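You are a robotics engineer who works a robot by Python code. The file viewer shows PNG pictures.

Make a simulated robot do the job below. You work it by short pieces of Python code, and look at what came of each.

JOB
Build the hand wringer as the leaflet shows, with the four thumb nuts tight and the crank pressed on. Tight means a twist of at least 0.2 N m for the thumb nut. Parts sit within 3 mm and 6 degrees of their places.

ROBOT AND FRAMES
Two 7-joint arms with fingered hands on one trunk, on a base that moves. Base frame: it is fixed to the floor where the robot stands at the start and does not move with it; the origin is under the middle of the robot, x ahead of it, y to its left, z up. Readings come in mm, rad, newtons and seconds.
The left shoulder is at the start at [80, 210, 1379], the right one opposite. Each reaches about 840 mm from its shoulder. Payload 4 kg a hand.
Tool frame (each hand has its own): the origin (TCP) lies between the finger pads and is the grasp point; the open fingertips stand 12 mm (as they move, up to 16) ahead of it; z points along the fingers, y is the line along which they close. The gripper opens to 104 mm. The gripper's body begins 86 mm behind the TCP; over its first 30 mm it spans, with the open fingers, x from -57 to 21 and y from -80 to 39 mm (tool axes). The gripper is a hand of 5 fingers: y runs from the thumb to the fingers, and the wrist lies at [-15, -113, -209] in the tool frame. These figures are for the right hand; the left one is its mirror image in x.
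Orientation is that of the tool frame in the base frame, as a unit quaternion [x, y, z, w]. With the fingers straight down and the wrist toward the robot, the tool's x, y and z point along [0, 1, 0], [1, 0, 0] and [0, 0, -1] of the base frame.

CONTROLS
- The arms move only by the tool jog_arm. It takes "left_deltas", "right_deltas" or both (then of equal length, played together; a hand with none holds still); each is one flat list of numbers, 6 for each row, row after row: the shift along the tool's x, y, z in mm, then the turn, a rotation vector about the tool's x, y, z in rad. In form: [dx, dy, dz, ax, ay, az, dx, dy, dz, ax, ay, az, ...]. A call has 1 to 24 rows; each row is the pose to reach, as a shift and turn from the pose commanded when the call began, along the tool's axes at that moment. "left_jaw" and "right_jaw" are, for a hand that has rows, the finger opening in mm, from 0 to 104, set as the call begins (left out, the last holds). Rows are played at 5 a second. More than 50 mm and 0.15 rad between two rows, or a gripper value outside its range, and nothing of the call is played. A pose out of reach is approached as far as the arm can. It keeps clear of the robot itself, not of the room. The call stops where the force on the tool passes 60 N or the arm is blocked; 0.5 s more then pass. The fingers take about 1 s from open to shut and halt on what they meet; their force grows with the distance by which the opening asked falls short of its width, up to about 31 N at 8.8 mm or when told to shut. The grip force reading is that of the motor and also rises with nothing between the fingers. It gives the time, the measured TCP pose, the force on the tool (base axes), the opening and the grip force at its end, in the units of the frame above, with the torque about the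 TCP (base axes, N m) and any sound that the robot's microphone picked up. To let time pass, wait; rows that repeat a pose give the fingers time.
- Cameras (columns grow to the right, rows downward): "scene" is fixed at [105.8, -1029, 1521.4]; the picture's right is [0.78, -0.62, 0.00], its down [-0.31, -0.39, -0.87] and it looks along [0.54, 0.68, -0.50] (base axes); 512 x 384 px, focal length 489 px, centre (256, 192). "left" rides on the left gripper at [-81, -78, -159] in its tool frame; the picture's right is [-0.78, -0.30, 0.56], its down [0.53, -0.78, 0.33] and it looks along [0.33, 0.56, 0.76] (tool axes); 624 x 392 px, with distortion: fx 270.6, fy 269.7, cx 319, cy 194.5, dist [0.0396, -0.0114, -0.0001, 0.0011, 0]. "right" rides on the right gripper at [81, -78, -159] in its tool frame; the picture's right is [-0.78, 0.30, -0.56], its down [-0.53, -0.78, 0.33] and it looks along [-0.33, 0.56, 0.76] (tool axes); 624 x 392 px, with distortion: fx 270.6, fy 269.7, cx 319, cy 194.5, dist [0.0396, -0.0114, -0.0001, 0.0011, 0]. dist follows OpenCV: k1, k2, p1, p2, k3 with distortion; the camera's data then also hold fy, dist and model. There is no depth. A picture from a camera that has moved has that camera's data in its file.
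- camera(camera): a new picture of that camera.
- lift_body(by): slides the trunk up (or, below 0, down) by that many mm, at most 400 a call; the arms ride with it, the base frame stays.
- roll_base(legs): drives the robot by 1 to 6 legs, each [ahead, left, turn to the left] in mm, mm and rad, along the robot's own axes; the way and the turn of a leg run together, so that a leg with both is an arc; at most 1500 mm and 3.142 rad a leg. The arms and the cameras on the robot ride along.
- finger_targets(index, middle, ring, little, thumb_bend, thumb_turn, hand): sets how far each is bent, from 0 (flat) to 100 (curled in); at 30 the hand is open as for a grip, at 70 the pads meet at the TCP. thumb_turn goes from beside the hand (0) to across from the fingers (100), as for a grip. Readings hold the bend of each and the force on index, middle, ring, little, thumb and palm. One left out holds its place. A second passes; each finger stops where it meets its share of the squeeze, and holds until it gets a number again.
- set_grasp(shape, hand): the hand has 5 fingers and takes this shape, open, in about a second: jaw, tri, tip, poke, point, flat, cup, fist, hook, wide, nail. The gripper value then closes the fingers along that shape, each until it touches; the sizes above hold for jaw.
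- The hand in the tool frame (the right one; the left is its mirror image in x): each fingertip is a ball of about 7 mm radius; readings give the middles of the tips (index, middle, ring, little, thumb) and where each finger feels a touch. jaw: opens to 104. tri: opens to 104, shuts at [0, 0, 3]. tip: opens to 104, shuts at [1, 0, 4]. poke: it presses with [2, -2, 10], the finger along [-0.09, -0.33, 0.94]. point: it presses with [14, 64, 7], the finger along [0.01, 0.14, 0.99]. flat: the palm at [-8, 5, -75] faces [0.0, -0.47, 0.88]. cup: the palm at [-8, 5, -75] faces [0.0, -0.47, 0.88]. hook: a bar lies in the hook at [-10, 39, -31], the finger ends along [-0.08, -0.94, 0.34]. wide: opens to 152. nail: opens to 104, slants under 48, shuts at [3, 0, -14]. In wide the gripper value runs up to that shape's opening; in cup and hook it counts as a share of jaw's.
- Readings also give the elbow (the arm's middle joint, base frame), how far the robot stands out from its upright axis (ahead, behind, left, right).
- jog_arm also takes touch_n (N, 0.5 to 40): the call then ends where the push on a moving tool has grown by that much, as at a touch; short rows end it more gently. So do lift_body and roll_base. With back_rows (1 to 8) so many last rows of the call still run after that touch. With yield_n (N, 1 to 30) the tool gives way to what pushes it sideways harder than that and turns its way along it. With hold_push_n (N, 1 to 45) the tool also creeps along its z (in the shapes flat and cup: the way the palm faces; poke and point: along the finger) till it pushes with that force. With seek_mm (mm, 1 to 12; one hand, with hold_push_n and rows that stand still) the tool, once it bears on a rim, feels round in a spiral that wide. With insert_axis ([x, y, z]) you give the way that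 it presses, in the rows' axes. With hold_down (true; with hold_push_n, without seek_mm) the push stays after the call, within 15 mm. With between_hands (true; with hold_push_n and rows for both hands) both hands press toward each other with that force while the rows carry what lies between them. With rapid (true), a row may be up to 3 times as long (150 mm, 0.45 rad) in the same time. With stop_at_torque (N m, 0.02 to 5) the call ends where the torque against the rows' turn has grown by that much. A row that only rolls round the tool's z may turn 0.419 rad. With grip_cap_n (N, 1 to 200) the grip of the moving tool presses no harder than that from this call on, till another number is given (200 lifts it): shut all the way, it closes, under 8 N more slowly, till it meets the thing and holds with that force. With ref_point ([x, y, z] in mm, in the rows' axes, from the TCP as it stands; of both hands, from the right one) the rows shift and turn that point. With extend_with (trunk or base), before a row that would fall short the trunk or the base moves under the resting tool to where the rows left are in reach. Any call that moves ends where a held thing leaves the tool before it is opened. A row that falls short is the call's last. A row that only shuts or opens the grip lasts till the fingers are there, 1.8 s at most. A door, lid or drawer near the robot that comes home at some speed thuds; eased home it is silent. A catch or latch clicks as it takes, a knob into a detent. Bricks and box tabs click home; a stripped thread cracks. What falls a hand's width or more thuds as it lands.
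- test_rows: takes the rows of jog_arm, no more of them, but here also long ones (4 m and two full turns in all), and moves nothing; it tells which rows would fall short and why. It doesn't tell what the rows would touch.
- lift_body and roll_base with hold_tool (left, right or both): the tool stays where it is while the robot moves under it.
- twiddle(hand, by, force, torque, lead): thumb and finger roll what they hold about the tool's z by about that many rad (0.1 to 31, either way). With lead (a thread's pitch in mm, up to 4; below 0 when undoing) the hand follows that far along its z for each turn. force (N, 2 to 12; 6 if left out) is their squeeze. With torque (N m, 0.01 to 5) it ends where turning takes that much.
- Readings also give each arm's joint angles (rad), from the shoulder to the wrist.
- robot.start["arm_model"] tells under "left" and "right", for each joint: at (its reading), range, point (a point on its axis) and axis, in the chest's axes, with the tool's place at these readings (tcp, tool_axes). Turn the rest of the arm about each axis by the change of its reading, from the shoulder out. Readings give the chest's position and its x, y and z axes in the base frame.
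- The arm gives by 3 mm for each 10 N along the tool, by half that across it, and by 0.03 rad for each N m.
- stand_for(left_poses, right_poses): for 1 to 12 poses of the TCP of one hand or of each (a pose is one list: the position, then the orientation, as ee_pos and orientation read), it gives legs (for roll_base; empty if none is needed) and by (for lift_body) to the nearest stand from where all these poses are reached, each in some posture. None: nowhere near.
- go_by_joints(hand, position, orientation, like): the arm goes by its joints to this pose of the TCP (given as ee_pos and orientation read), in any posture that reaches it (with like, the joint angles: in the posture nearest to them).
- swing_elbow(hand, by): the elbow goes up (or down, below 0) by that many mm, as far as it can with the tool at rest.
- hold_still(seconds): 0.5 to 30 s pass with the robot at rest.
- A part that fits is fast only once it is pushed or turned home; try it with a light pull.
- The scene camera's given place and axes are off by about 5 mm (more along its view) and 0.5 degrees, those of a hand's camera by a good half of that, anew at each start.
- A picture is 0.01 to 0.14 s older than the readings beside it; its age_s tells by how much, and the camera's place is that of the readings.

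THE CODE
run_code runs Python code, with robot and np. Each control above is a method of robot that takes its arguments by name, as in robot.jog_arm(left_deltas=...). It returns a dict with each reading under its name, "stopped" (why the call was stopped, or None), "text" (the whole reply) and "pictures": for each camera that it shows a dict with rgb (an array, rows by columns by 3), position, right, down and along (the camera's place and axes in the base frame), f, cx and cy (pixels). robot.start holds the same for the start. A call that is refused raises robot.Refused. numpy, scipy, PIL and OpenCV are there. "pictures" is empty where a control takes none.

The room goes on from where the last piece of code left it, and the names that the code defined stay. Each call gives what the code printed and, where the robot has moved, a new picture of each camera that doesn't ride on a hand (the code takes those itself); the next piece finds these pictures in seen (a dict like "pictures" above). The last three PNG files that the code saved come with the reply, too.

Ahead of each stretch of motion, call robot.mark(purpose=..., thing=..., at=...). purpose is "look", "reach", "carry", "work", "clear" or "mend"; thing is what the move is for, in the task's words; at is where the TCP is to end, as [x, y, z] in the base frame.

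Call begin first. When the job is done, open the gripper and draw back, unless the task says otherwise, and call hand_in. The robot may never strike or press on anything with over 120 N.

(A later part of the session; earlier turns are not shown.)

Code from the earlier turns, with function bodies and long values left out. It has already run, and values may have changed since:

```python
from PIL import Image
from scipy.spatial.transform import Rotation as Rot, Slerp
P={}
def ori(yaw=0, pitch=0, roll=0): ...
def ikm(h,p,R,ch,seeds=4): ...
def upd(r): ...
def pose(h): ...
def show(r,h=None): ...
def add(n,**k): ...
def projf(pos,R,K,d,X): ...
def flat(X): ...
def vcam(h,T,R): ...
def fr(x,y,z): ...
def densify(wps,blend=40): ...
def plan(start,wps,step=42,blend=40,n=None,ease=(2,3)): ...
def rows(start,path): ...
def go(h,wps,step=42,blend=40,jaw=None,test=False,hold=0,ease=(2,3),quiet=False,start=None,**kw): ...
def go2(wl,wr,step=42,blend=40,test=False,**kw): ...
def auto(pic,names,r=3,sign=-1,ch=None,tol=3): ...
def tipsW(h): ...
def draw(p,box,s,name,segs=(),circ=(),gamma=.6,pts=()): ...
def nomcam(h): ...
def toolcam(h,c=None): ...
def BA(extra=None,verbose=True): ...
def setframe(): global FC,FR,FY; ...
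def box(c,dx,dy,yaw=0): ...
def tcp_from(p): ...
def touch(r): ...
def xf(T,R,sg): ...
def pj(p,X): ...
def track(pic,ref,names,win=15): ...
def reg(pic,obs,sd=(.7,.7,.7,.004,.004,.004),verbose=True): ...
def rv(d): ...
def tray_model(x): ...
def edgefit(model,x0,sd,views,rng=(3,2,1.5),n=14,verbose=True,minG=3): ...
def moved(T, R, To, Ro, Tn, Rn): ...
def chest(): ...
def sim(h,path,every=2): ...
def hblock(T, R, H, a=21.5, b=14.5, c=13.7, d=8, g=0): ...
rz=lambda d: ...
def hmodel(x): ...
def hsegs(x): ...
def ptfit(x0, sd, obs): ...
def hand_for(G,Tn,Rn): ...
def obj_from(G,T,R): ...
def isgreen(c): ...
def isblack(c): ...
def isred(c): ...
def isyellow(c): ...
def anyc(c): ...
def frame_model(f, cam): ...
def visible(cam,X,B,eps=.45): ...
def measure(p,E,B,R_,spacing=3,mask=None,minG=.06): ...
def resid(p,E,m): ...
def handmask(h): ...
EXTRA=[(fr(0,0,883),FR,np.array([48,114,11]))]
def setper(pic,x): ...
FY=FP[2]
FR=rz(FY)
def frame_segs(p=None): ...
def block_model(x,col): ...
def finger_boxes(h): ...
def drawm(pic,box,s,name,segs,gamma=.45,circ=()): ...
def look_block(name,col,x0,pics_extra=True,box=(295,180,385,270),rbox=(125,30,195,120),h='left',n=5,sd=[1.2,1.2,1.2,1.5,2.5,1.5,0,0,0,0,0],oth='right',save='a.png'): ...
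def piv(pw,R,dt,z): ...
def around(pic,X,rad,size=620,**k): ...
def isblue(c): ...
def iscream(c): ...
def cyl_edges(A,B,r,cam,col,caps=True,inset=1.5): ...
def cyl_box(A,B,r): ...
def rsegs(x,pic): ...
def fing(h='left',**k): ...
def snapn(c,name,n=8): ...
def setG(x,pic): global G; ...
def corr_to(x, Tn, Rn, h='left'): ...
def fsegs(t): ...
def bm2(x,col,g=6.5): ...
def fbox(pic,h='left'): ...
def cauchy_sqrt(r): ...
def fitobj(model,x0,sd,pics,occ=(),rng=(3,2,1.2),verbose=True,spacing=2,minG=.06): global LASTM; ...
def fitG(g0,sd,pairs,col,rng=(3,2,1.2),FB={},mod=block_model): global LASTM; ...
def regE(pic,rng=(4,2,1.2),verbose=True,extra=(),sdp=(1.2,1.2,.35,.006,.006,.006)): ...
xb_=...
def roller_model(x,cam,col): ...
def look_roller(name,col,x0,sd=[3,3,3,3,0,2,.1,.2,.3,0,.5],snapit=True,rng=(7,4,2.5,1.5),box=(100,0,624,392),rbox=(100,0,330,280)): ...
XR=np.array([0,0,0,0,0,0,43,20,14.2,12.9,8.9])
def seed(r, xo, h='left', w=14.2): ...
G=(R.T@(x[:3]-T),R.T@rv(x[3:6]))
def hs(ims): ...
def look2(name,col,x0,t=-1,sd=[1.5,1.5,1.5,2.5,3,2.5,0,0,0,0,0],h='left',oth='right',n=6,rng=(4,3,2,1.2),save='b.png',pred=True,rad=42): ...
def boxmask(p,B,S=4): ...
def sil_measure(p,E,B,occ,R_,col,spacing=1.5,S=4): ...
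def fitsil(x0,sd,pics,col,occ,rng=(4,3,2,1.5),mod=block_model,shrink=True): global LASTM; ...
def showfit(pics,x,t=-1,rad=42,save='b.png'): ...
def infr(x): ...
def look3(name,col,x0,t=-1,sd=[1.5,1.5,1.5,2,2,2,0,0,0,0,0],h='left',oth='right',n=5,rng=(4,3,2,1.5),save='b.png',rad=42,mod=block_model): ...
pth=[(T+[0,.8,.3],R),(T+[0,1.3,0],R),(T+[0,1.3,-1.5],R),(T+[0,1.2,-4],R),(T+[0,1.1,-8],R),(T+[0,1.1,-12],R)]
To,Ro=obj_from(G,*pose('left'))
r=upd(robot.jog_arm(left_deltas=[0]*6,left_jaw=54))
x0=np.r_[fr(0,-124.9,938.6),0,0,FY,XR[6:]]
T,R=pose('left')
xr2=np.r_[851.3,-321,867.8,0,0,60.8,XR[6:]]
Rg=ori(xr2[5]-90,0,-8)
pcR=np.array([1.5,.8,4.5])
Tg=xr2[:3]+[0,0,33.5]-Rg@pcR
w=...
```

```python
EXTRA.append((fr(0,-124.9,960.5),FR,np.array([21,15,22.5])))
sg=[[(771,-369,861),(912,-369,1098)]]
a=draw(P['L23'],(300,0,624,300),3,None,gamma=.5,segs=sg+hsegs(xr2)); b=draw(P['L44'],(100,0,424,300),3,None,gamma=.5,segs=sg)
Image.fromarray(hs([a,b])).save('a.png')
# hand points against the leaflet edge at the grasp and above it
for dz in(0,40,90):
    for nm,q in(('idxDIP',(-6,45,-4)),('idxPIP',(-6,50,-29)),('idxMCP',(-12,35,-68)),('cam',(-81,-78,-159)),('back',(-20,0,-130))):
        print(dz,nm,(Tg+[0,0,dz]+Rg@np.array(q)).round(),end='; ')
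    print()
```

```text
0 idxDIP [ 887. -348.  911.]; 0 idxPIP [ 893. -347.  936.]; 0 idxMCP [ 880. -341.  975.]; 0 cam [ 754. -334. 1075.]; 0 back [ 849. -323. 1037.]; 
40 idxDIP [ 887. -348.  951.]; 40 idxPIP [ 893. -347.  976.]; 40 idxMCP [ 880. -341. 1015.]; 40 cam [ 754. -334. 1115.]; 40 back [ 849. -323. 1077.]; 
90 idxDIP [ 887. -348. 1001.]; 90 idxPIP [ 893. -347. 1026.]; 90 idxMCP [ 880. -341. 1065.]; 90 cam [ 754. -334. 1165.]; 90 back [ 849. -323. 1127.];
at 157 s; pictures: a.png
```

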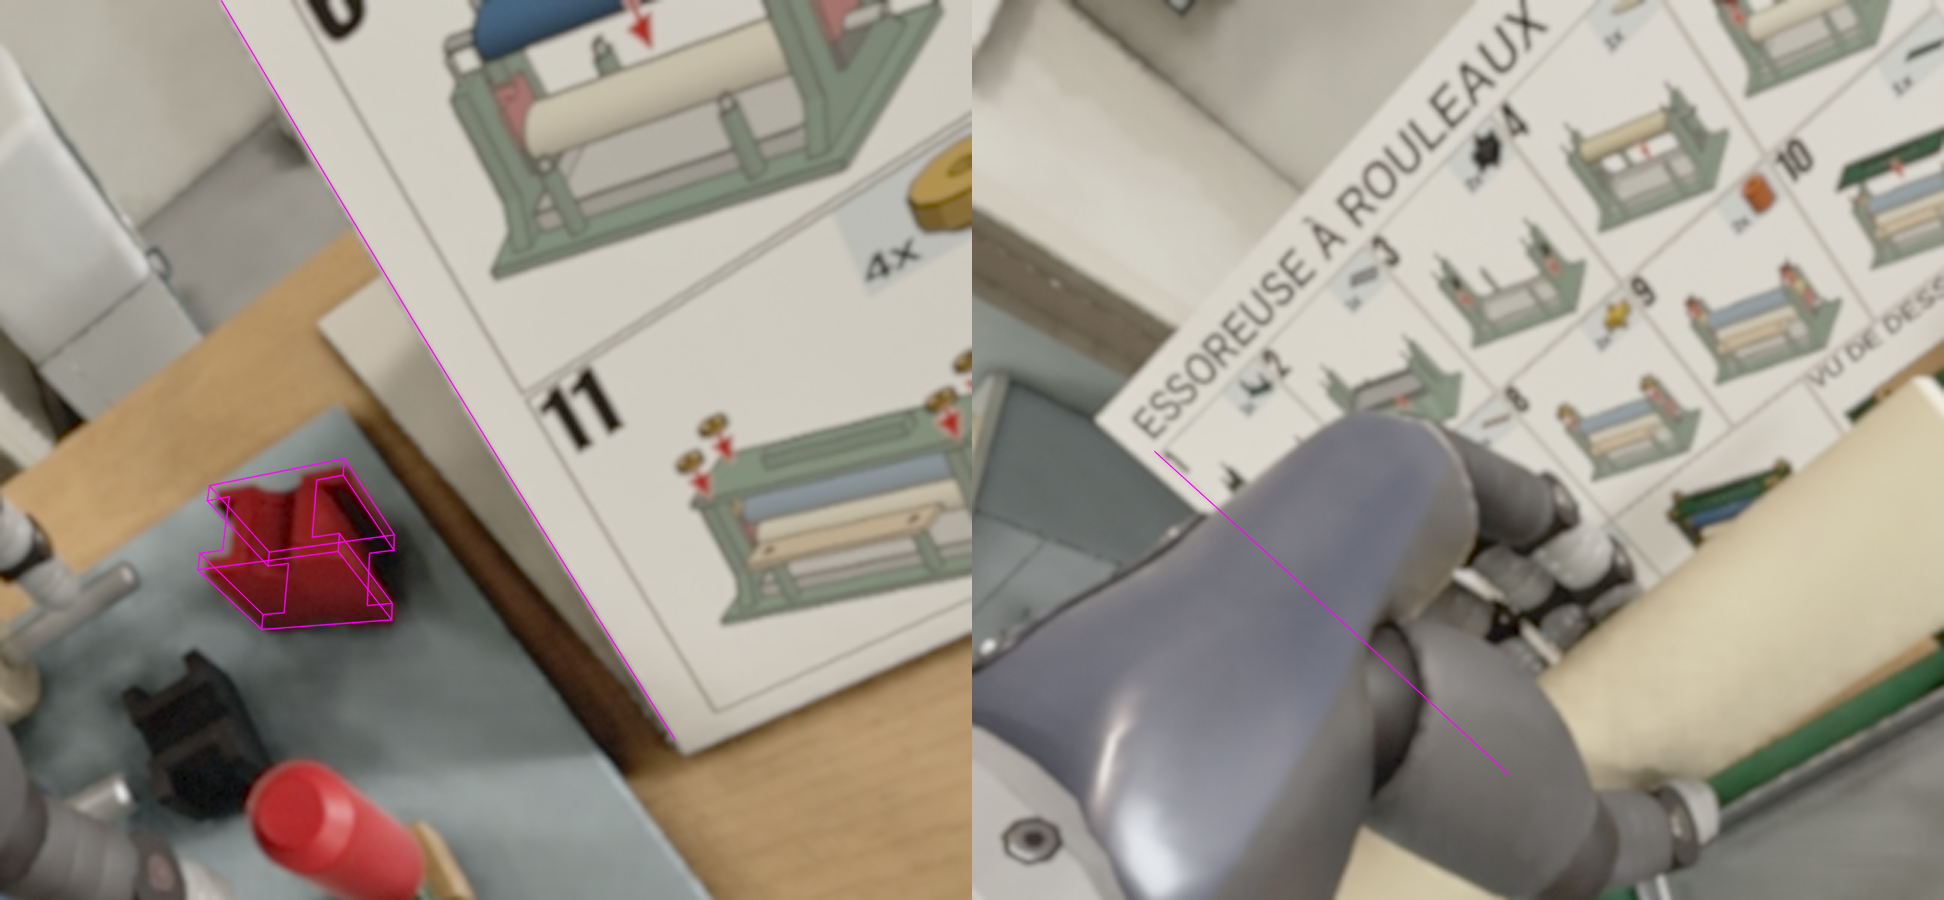

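```python
robot.mark(purpose='reach',thing='red bearing block',at=Tg.round().tolist())
w=[(T+[0,0,118],R,35),(np.array([640,-480,1112.]),ori(-62,0,-3),60),(np.array([765,-295,1075.]),ori(-33,2,-8),60),(Tg+[-4,16,90],Rg,30),(Tg+[0,4,38],Rg)]
r=go('left',w,step=42,jaw=50,ease=(4,3)); touch(r); print(r['left_fingertips'])
snapn('left','L55',5)
x=fitobj(lambda x,c:block_model(x,isred),xr2,[3,3,.7,0,0,3,0,0,0,0,0],['L55'],finger_boxes('left'),rng=(5,3,2,1.5))
drawm('L55',(230,90,470,330),5,'a.png',hsegs(x)+sg,gamma=.5);
```

```text
t 162.3 stopped: None
  left pos [850.9, -317.6, 943.4] F [0.2, 0.1, 0.0] T [0.0, 0.02, 0.0] w 50.1 gf 0.1 ff [0.0, 0.0, 0.1, 0.1, 0.1, 0.0] elbow [485.2, -310.0, 1160.2]
  err [ 0.7 -0.2 -0.6] [-0.32 -0.09 -0.2 ]
   [] 
[[-6.1, 32.1, 3.8], [10.9, 32.9, 4.7], [26.3, 33.0, 0.2], [42.4, 33.8, -12.5], [0.2, -32.9, 3.1]]
noise 9.08
fit [848.5, -320.63, 867.11, 0.0, 0.0, 60.89, 43.4, 20.0, 14.2, 12.9, 8.9] sd [0.3, 0.1, 0.57, 0.32] {'L55': 85}
at 162 s; pictures: scene, a.png
```

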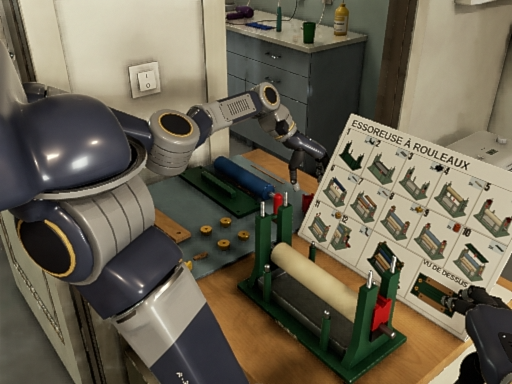

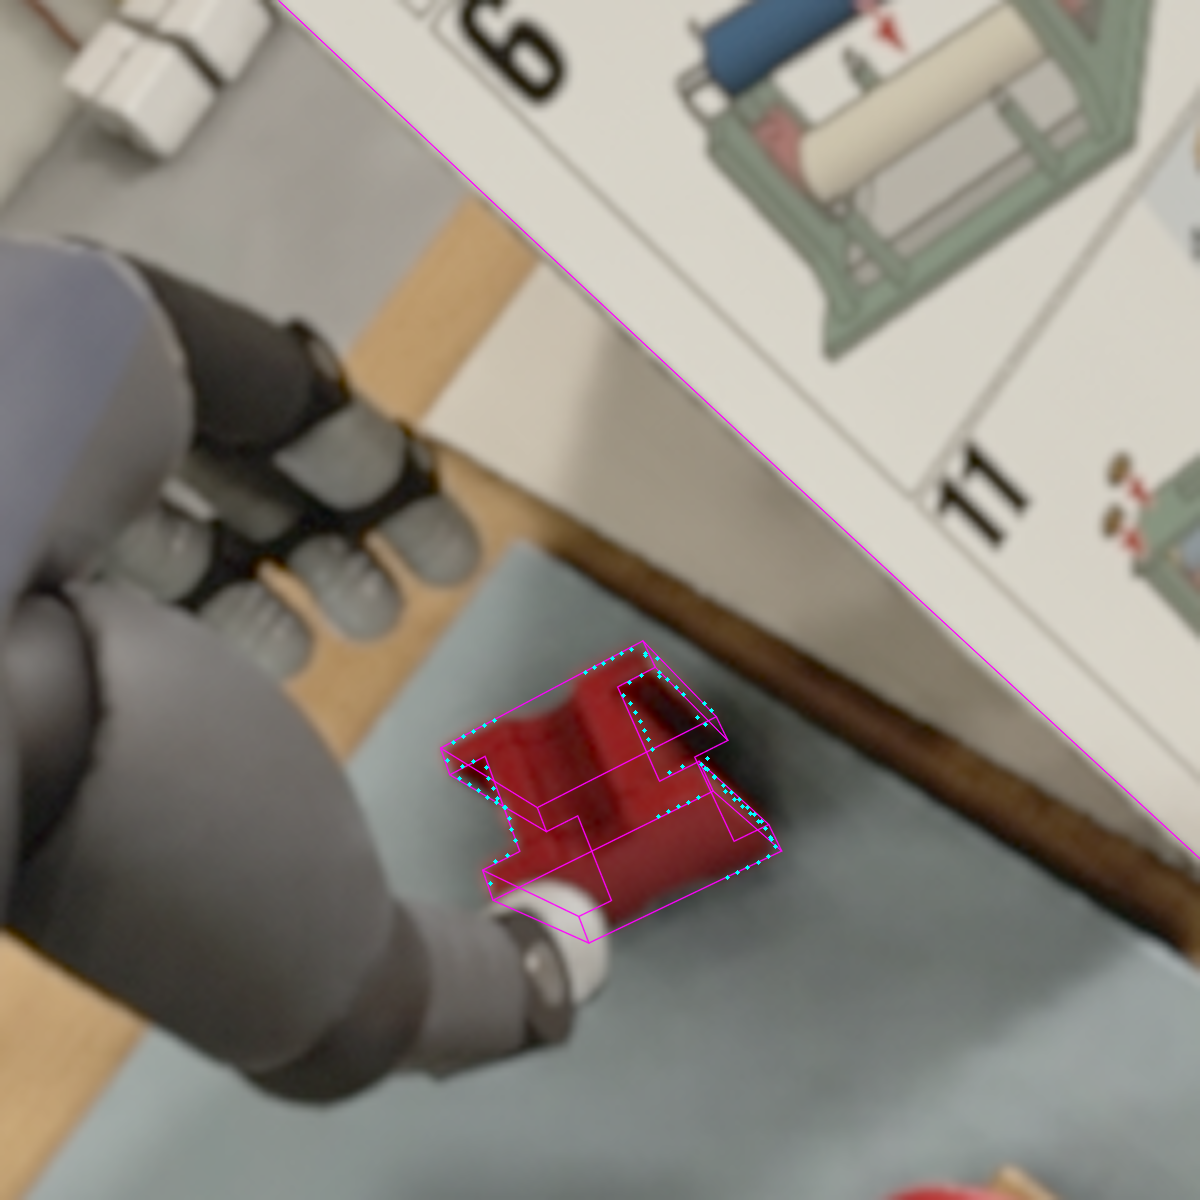

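```python
xr=x.copy(); xr[2]=867.6; xr[0]+=.3
Rg=ori(xr[5]-90,0,-6); pcR=np.array([2,1.5,4.5]); Tg=xr[:3]+[0,0,34.5]-Rg@pcR
r=go('left',[(Tg+[0,0,20],Rg,8),(Tg,Rg)],step=10,touch_n=3); touch(r)
print(((tipsW('left')-xr[:3])@rz(xr[5])).round(1))
r=fing(index=70,middle=70,thumb_bend=70)
snapn('left','L56',5); x0=seed(r,xr); print(x0.round(1))
x=fitobj(lambda x,c:block_model(x,isred),x0,[1.5,1.5,.5,2,2,3,0,0,0,0,0],['L56'],finger_boxes('left'),rng=(3,2,1.5))
print(((tipsW('left')-x[:3])@rv(x[3:6])).round(1)); drawm('L56',(270,150,450,330),6,'a.png',hsegs(x),gamma=.5)
T,R=pose('left'); G=(R.T@(x[:3]-T),R.T@rv(x[3:6]))
Tn,Rn=hand_for(G,fr(0,124.9,1036),rz(FY)); print(Tn)
w=[(T+[-3,10,60],R,30),(np.array([740,-320,1110.]),ori(-50,0,-5),60),(Tn+[10,15,48],Rn,30),(Tn,Rn)]
go('left',w,step=42,test=True); print(ikm('left',Tn,Rn,chest())[1:],ikm('left',Tn+[0,0,-90],Rn,chest())[1:])
```

```text
t 164.4 stopped: None
  left pos [848.5, -320.6, 906.9] F [-0.3, 0.1, -0.4] T [0.03, 0.03, 0.01] w 50.1 gf 0.1 ff [0.0, 0.0, 0.0, 0.0, 0.1, 0.0] elbow [475.2, -312.7, 1146.2]
  err [1.7 0.6 0.1] [-0.15  0.17  0.15]
   [] 
[[ -6.5 -31.8  36.1]
 [ 10.3 -32.6  33.4]
 [ 26.1 -32.7  36.2]
 [ 43.5 -33.4  47.1]
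 [ -0.3  33.2  36.2]]
t 165.6 None bend [53.0, 55.0, 51.0, 51.0, 70.0, 100.0] ff [5.7, 7.3, 0.1, 0.0, 13.2, 0.0] w 23.9 F [-0.03, 0.05, 1.46] 
  tips [[-7.0, 24.0, 6.4], [11.7, 23.8, 9.0], [26.3, 33.0, 0.2], [42.4, 33.8, -12.5], [-1.4, -13.2, 4.6]] [[-7.6, 19.5, 7.2], [10.4, 19.0, 9.4], None, None, [-1.9, -7.8, 5.3]]
noise 3.14
[ 853.3 -322.9  867.6    0.     0.    62.6   43.4   20.    14.2   12.9
    8.9]
fit [850.04, -321.94, 867.38, 3.85, -0.47, 67.47, 43.4, 20.0, 14.2, 12.9, 8.9] sd [0.33, 0.21, 0.43, 0.39, 0.43, 0.39] {'L56': 102}
[[ -8.  -18.9  36.7]
 [ 10.  -21.   31.4]
 [ 24.6 -31.6  38.5]
 [ 42.3 -33.8  48.7]
 [  1.9  17.4  35.6]]
[ 623.66741352 -444.73314325 1076.68685196]
15 rows; every row is in reach
left fingertips at the last pose, as now bent (base frame): [[611.0, -470.0, 1068.0], [630.0, -470.0, 1063.0], [645.0, -482.0, 1071.0], [661.0, -484.0, 1080.0], [621.0, -433.0, 1068.0]]
(np.float64(3.0559118112789063e-13), np.float64(0.531238450976304), array([ 502.15202053, -105.6244948 , 1180.57114082])) (np.float64(3.0166407783299654e-13), np.float64(0.5726609193921957), array([ 478.47791365, -116.84268917, 1117.16015706]))
at 166 s; pictures: scene, a.png
```

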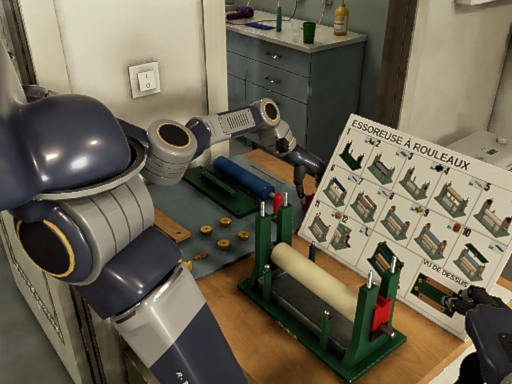

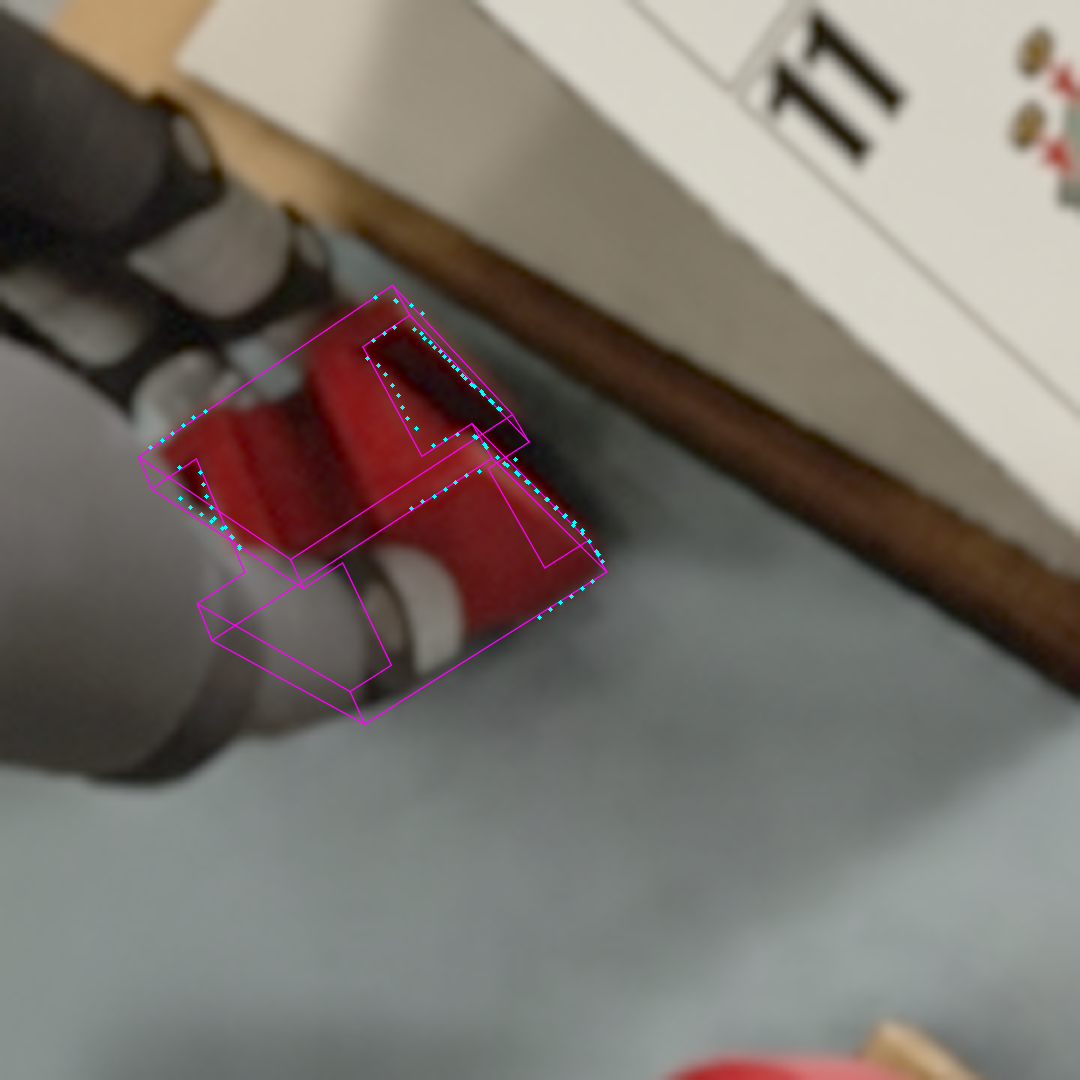

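```python
xm=(x+x0)/2; xm[3:5]=[1,0]; G=(R.T@(xm[:3]-T),R.T@rv(xm[3:6]))
Tn,Rn=hand_for(G,fr(0,124.9,1038),rz(FY))
robot.mark(purpose='carry',thing='red bearing block',at=(Tn+[0,0,-92]).round().tolist())
w=[(T+[-3,10,60],R,30),(np.array([740,-320,1110.]),ori(-50,0,-5),60),(Tn+[10,15,48],Rn,30),(Tn,Rn)]
r=go('left',w,step=42); touch(r)
x=look3('L57',isred,XR,t=1,sd=[2.5,2.5,2,3,3,4,0,0,0,0,0],rng=(6,4,3,2,1.5))
```

```text
t 169.2 stopped: None
  left pos [619.8, -445.8, 1074.9] F [0.2, -0.6, -0.5] T [-0.02, 0.01, 0.01] w 23.8 gf 13.6 ff [5.0, 8.3, 0.0, 0.0, 13.3, 0.0] elbow [389.2, -444.8, 1297.5]
  err [-2.2 -1.4 -3.8] [0.25 0.05 0.11]
   ['left_touch: [[-9.0, 19.9, 6.8], [12.8, 20.1, 9.3], -, -, [1.5, -7.6, 4.8]]'] 
L57 n 152 mad 0.38 [0.1036, -0.4742, 0.0175, -0.0035, -0.0027, -0.0012] tcp shift [-1.1 -0.7  0.1]
noise 3.77
pred in frame [  -1.2  123.7 1034.6] [ 0.2  0.1 -0.1]
silfit [619.87, -448.37, 1034.6, 5.26, 1.7, -5.35, 43.4, 20.0, 14.2, 12.9, 8.9] bias [0.75 0.18] sd [0.24, 0.37, 0.3, 1.13, 0.51, 0.61, 0.14, 0.14] {'L57': 55, 'L57r': 36} cost 11.2
in frame [  -1.3  125.5 1034.6] [ 5.3  1.7 -5. ]
tips in block [[-9.1, -18.1, 36.8], [10.2, -19.1, 32.6], [0.5, 18.6, 34.6]]
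at 169 s; pictures: scene, b.png
```

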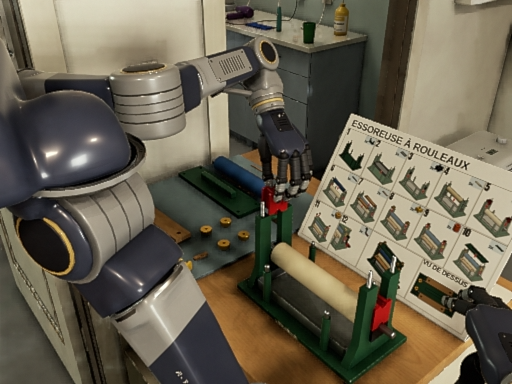

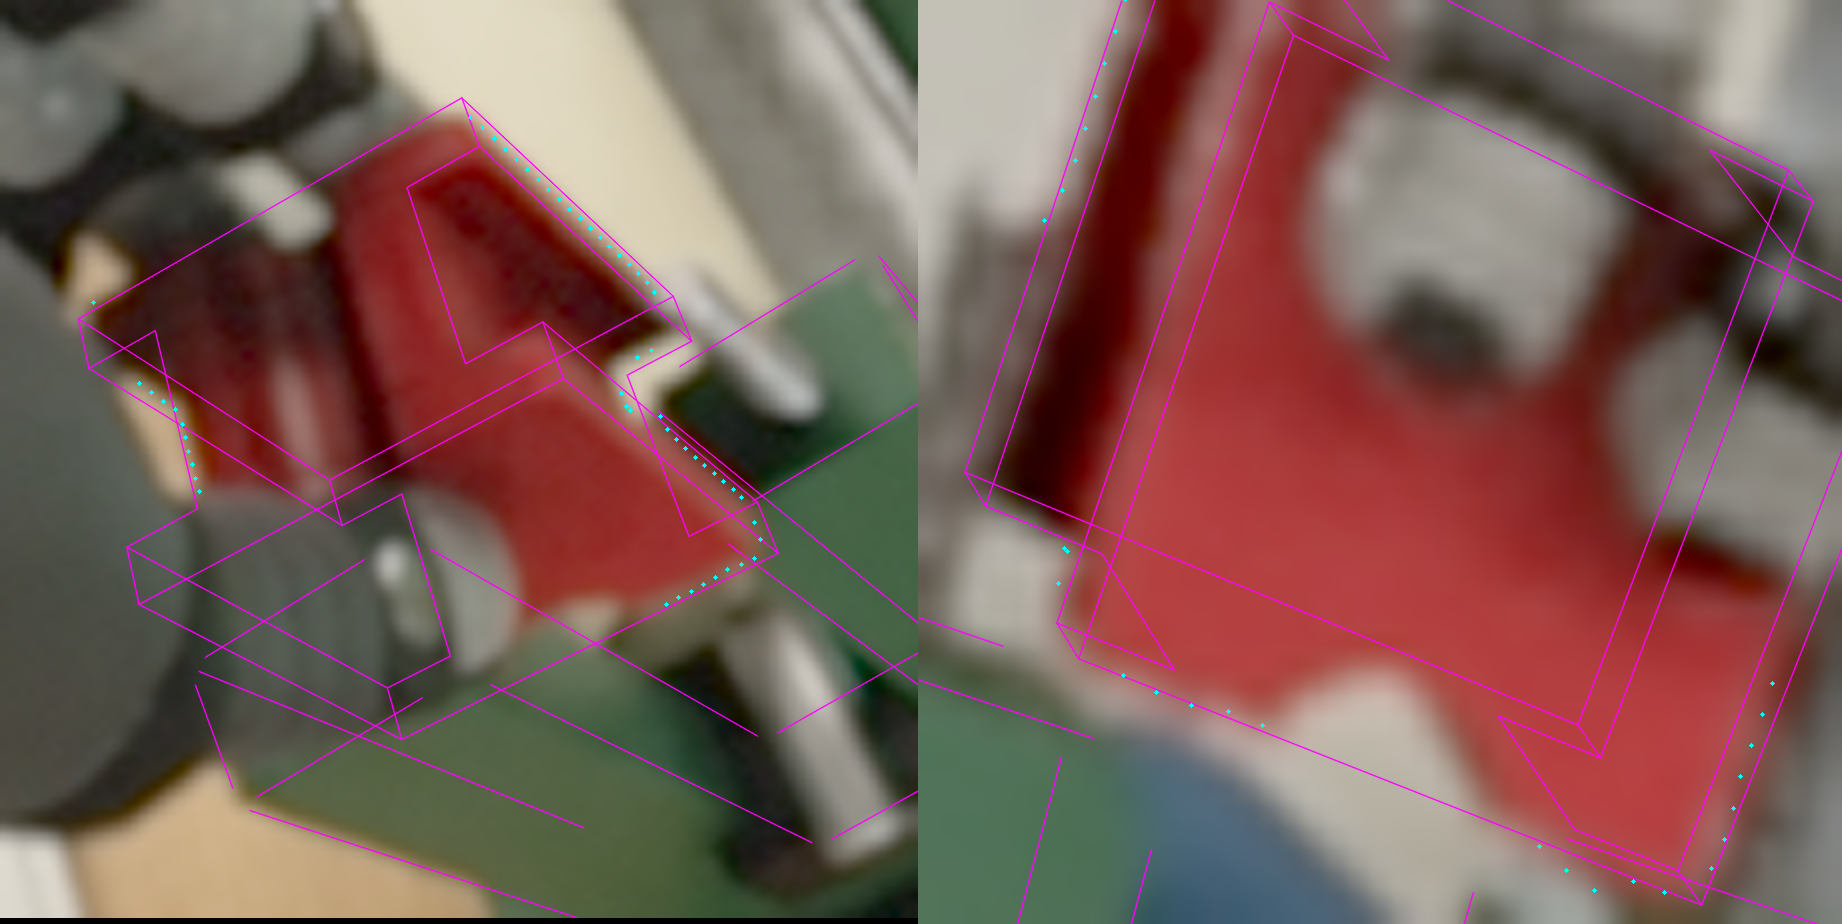

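```python
x[3:6]=[4.8,1.5,-4.9]; setG(x,'L57')
Tn,Rn=corr_to(x,fr(0,124.9,1032.5),rz(FY))
r=go('left',[(Tn,Rn)],step=4,touch_n=3,ease=(0,0)); touch(r)
x=look3('L58',isred,XR,t=1)
```

```text
t 170.2 stopped: None
  left pos [620.8, -442.2, 1072.5] F [-0.2, 0.1, -0.7] T [0.02, -0.01, 0.01] w 23.8 gf 13.2 ff [5.0, 8.3, 0.0, 0.0, 13.4, 0.0] elbow [387.0, -446.1, 1311.9]
  err [1.1 0.9 0.1] [ 0.19  0.09 -0.06]
   ['left_touch: [[-7.9, 19.8, 6.9], [11.9, 19.6, 8.9], -, -, [0.4, -8.1, 5.1]]'] 
noise 10.93
L58 n 181 mad 0.51 [0.7192, -0.6113, 0.0121, 0.0007, -0.0023, 0.0024] tcp shift [-1.3 -0.  -0.4]
noise 5.65
pred in frame [  -0.1  125.6 1033.1] [0.2 0.1 0.2]
silfit [621.51, -449.35, 1032.23, 0.88, 0.41, -1.02, 43.4, 20.0, 14.2, 12.9, 8.9] bias [0.77 0.25] sd [0.22, 0.31, 0.28, 0.92, 0.45, 0.57, 0.12, 0.13] {'L58': 56, 'L58r': 35} cost 8.3
in frame [   0.4  124.6 1032.2] [ 0.9  0.4 -0.7]
tips in block [[-9.5, -17.0, 37.6], [9.8, -17.9, 33.5], [-0.2, 19.8, 35.3]]
at 170 s; pictures: scene, b.png
```

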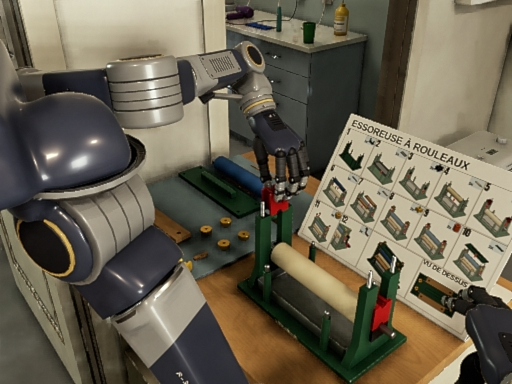

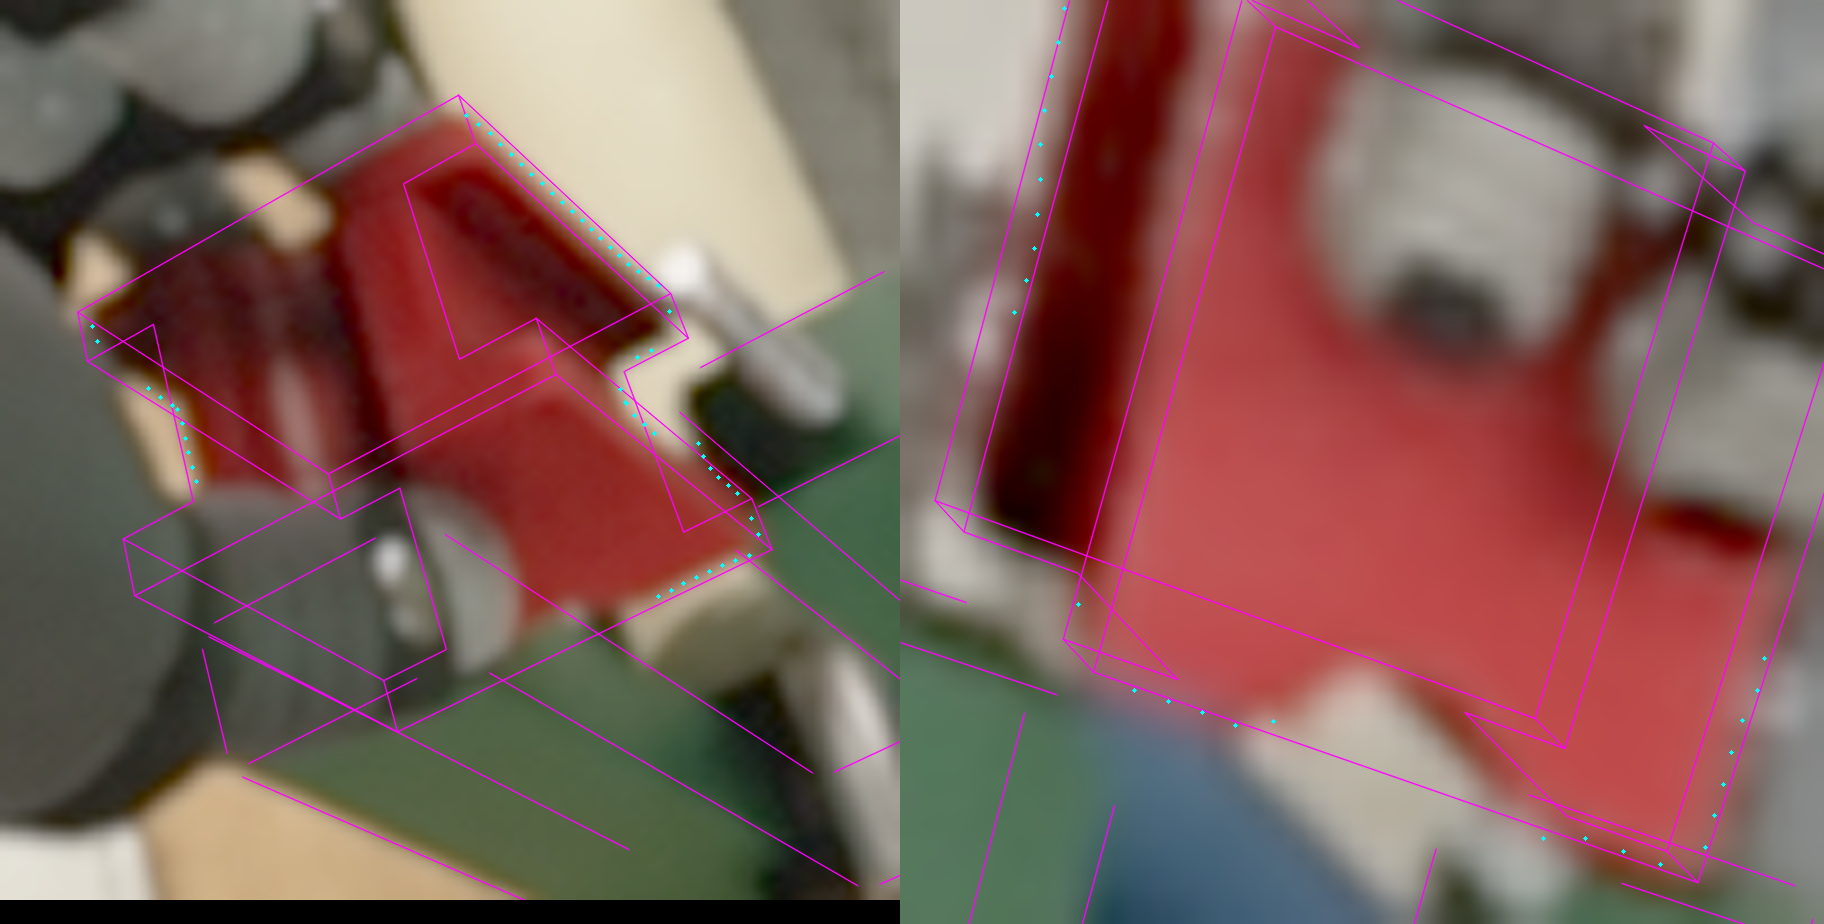

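```python
setG(x,'L58'); T,R=pose('left')
r=go('left',[(T+[0,0,-85],R)],step=5,touch_n=4,ease=(1,0)); touch(r)
To,Ro=obj_from(G,*pose('left')); x0=np.r_[To,np.degrees(Rot.from_matrix(Ro).as_rotvec()),XR[6:]]; infr(x0)
snapn('left','L59',3); draw(P['L59'],(230,110,450,330),4.5,'a.png',gamma=.45,segs=hsegs(x0));
```

```text
t 171.5 stopped: stopped in row 4 (left hand): the force on the tool changed by as much as was asked; the commanded pose now lies on the row's line, as far along as the tool got
  left pos [620.9, -442.9, 1068.6] F [0.1, 0.0, 0.3] T [-0.03, -0.08, -0.01] w 23.8 gf 13.6 ff [5.1, 8.5, 0.0, 0.1, 13.6, 0.0] elbow [386.2, -442.7, 1308.6]
  err [ 0.1 -0.7 81.1] [0. 0. 0.]
   ['left_touch: [[-8.4, 19.6, 6.6], [12.1, 21.1, 8.8], -, -, [1.2, -8.1, 5.4]]'] 
in frame [   0.6  124.1 1027.4] [ 0.9  0.4 -0.8]
at 171 s; pictures: scene, a.png
```

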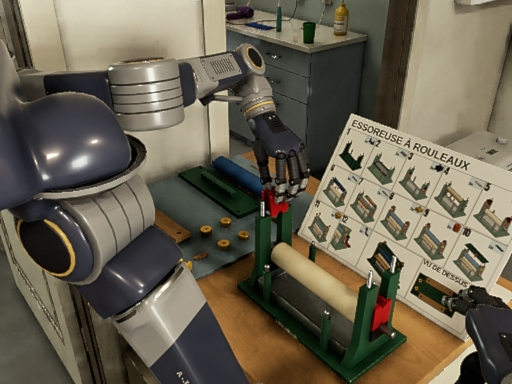

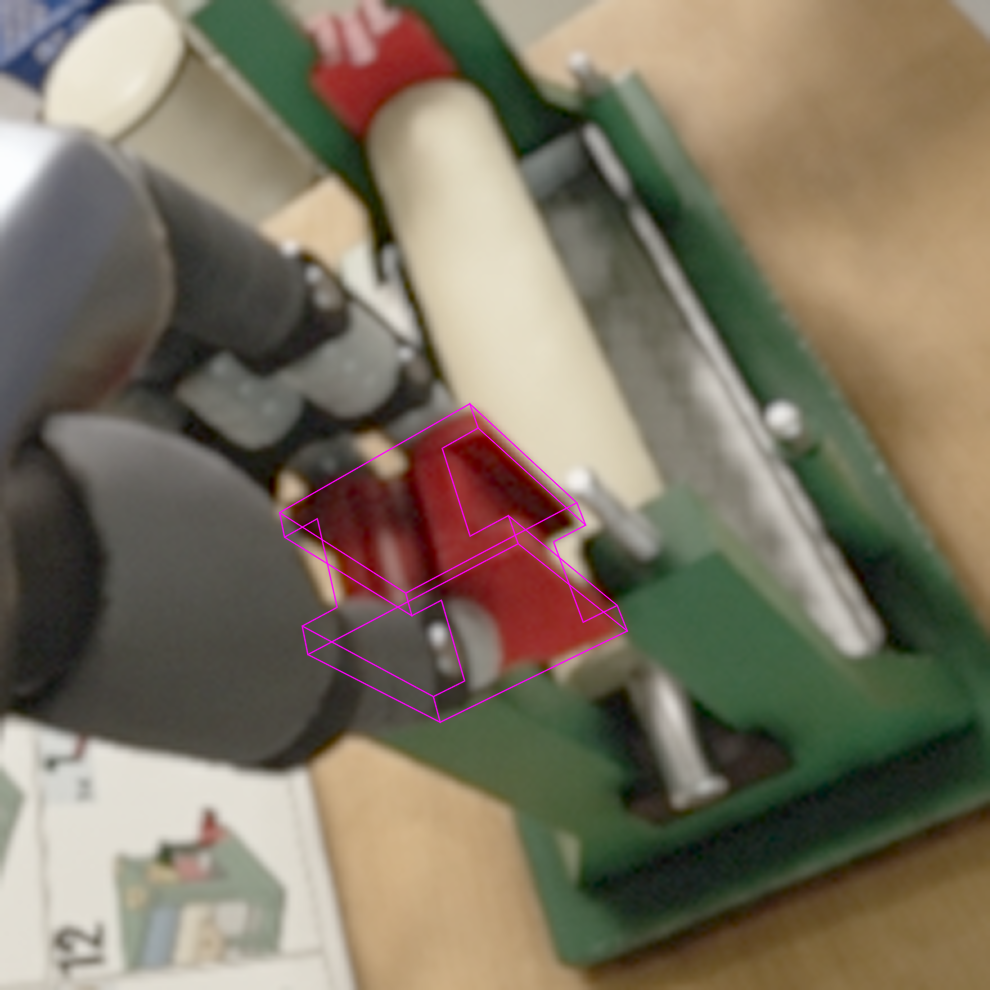

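```python
T,R=pose('left'); R2=rz(.6)@R
pth=[(T+[-.2,.9,.4],R2),(T+[-.2,1.3,0],R2),(T+[-.2,1.3,-1.5],R2),(T+[-.2,1.2,-4],R2)]+[(T+[-.2,1.1,-z],R2) for z in np.arange(8,81.1,4.85)]
r=upd(robot.jog_arm(left_deltas=rows((T,R),pth),touch_n=4.5)); show(r,'left'); touch(r)
To,Ro=obj_from(G,*pose('left')); x0=np.r_[To,np.degrees(Rot.from_matrix(Ro).as_rotvec()),XR[6:]]; infr(x0)
snapn('left','L60',3); draw(P['L60'],(230,110,450,330),4.5,'a.png',gamma=.45,segs=hsegs(x0));
```

```text
t 176.0 stopped: None
  left pos [620.6, -442.6, 985.2] F [0.2, -0.7, -0.8] T [0.03, 0.0, 0.05] w 23.8 gf 13.3 ff [5.6, 8.3, 0.0, 0.0, 13.2, 0.4] elbow [395.0, -442.2, 1261.8]
   ['left_touch: [[-7.9, 20.1, 6.6], [11.6, 20.7, 9.2], -, -, [1.8, -7.0, 4.3]]'] 
in frame [  0.4 124.4 944. ] [ 0.9  0.3 -0.3]
at 176 s; pictures: scene, a.png
```

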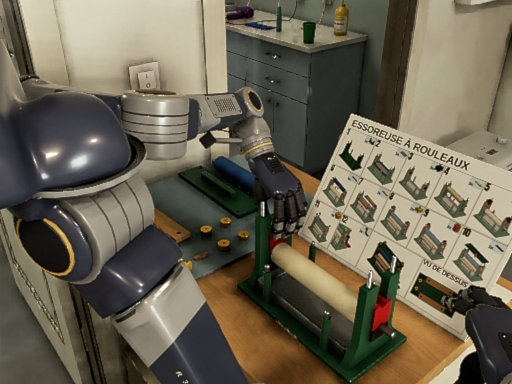

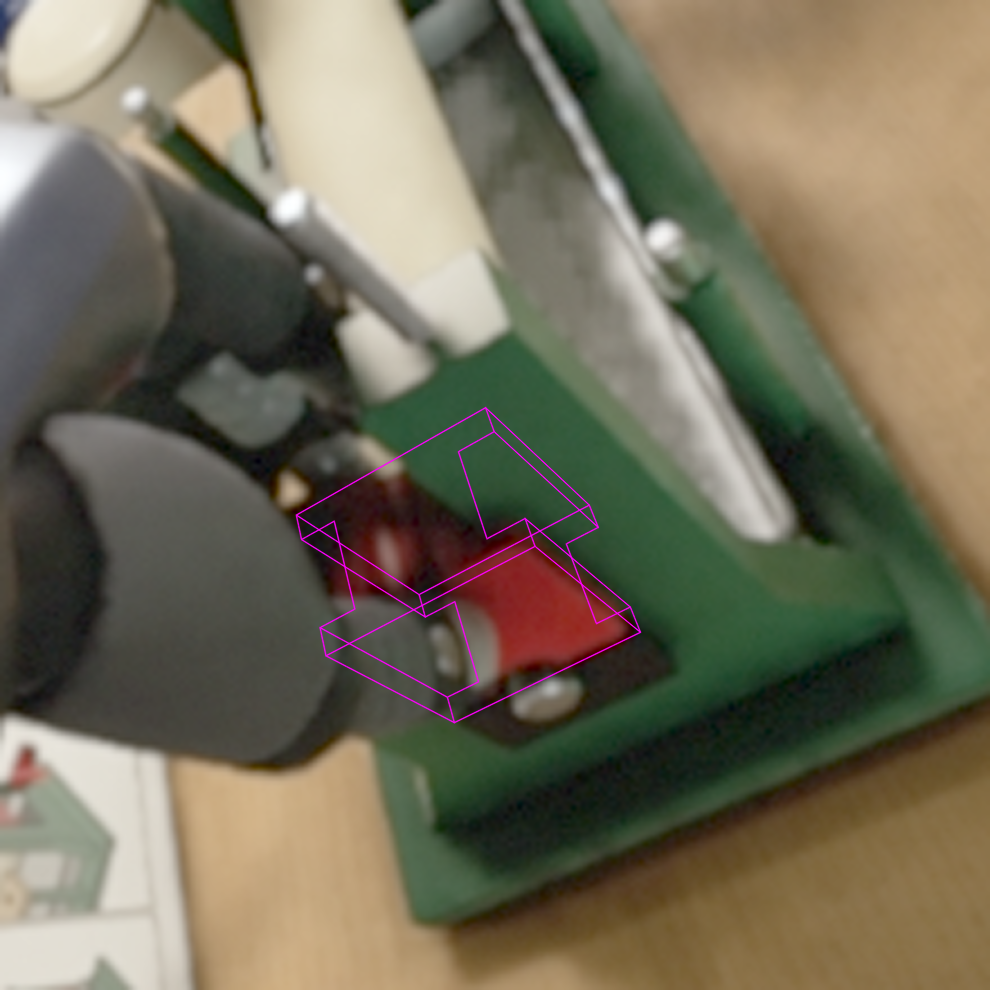

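```python
T,R=pose('left'); robot.mark(purpose='clear',thing='red bearing block',at=(T+[0,0,100]).round().tolist())
r=upd(robot.jog_arm(left_deltas=[0]*6,left_jaw=54)); touch(r); print(r['left_fingertips'])
Rc=ori(-.8,-3,0); Tc=np.array([811.3,-107,892.])
w=[(T+[0,0,105],R,35),(np.array([700,-290,1075.]),ori(-45,0,-3),70),(Tc+[-5,-5,110],Rc,35),(Tc+[0,0,52],Rc)]
go('left',w,step=42,test=True)
robot.mark(purpose='reach',thing='blue roller',at=Tc.round().tolist())
r=go('left',w,step=42,jaw=54,ease=(4,3),grip_cap_n=26); touch(r)
EXTRA.append((fr(0,124.9,960.5),FR,np.array([21,15,22.5])))
snapn('left','L61',4); snapn('right','R19',4); regE('R19',verbose=False)
xb_=fitobj(lambda x,c:roller_model(x,c,isblue),np.r_[xb_[:6],22,108,5.9,141,141],[3,3,.5,0,0,2,.1,.2,.05,1,1],['L61'],finger_boxes('left'),rng=(5,3,2,1.5))
drawm('L61',(150,80,624,392),4,'a.png',rsegs(xb_,'L61'),gamma=.5)
draw(P['R19'],(110,60,290,270),5,'b.png',gamma=.45,segs=hblock(fr(0,-124.9,938.6),FR,*XR[6:11])+hblock(fr(0,124.9,938.6),FR,*XR[6:11]));
```

```text
[] 
[[-5.7, 33.4, 3.1], [10.7, 34.7, 3.8], [27.4, 46.9, 0.1], [42.9, 48.6, -15.2], [0.1, -35.0, 3.1]]
17 rows; every row is in reach
left fingertips at the last pose, as now bent (base frame): [[844.0, -113.0, 939.0], [845.0, -96.0, 939.0], [858.0, -80.0, 942.0], [860.0, -64.0, 957.0], [776.0, -106.0, 943.0]]
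t 181.9 stopped: None
  left pos [809.8, -105.5, 946.5] F [0.3, 0.0, -0.1] T [0.04, 0.0, 0.0] w 55.4 gf 0.1 ff [0.0, 0.0, 0.1, 0.1, 0.0, 0.1] elbow [502.4, -303.5, 1214.6]
  err [-1.5  1.5  2.5] [-0.03 -0.08 -0.17]
   [] 
noise 6.47
fit [811.95, -104.02, 889.91, 0.0, 0.0, -0.44, 21.9, 107.95, 5.94, 141.46, 140.27] sd [0.15, 0.14, 0.32, 0.05, 0.09, 0.16, 0.04, 0.48, 0.26] {'L61': 108}
at 182 s; pictures: scene, a.png, b.png
```

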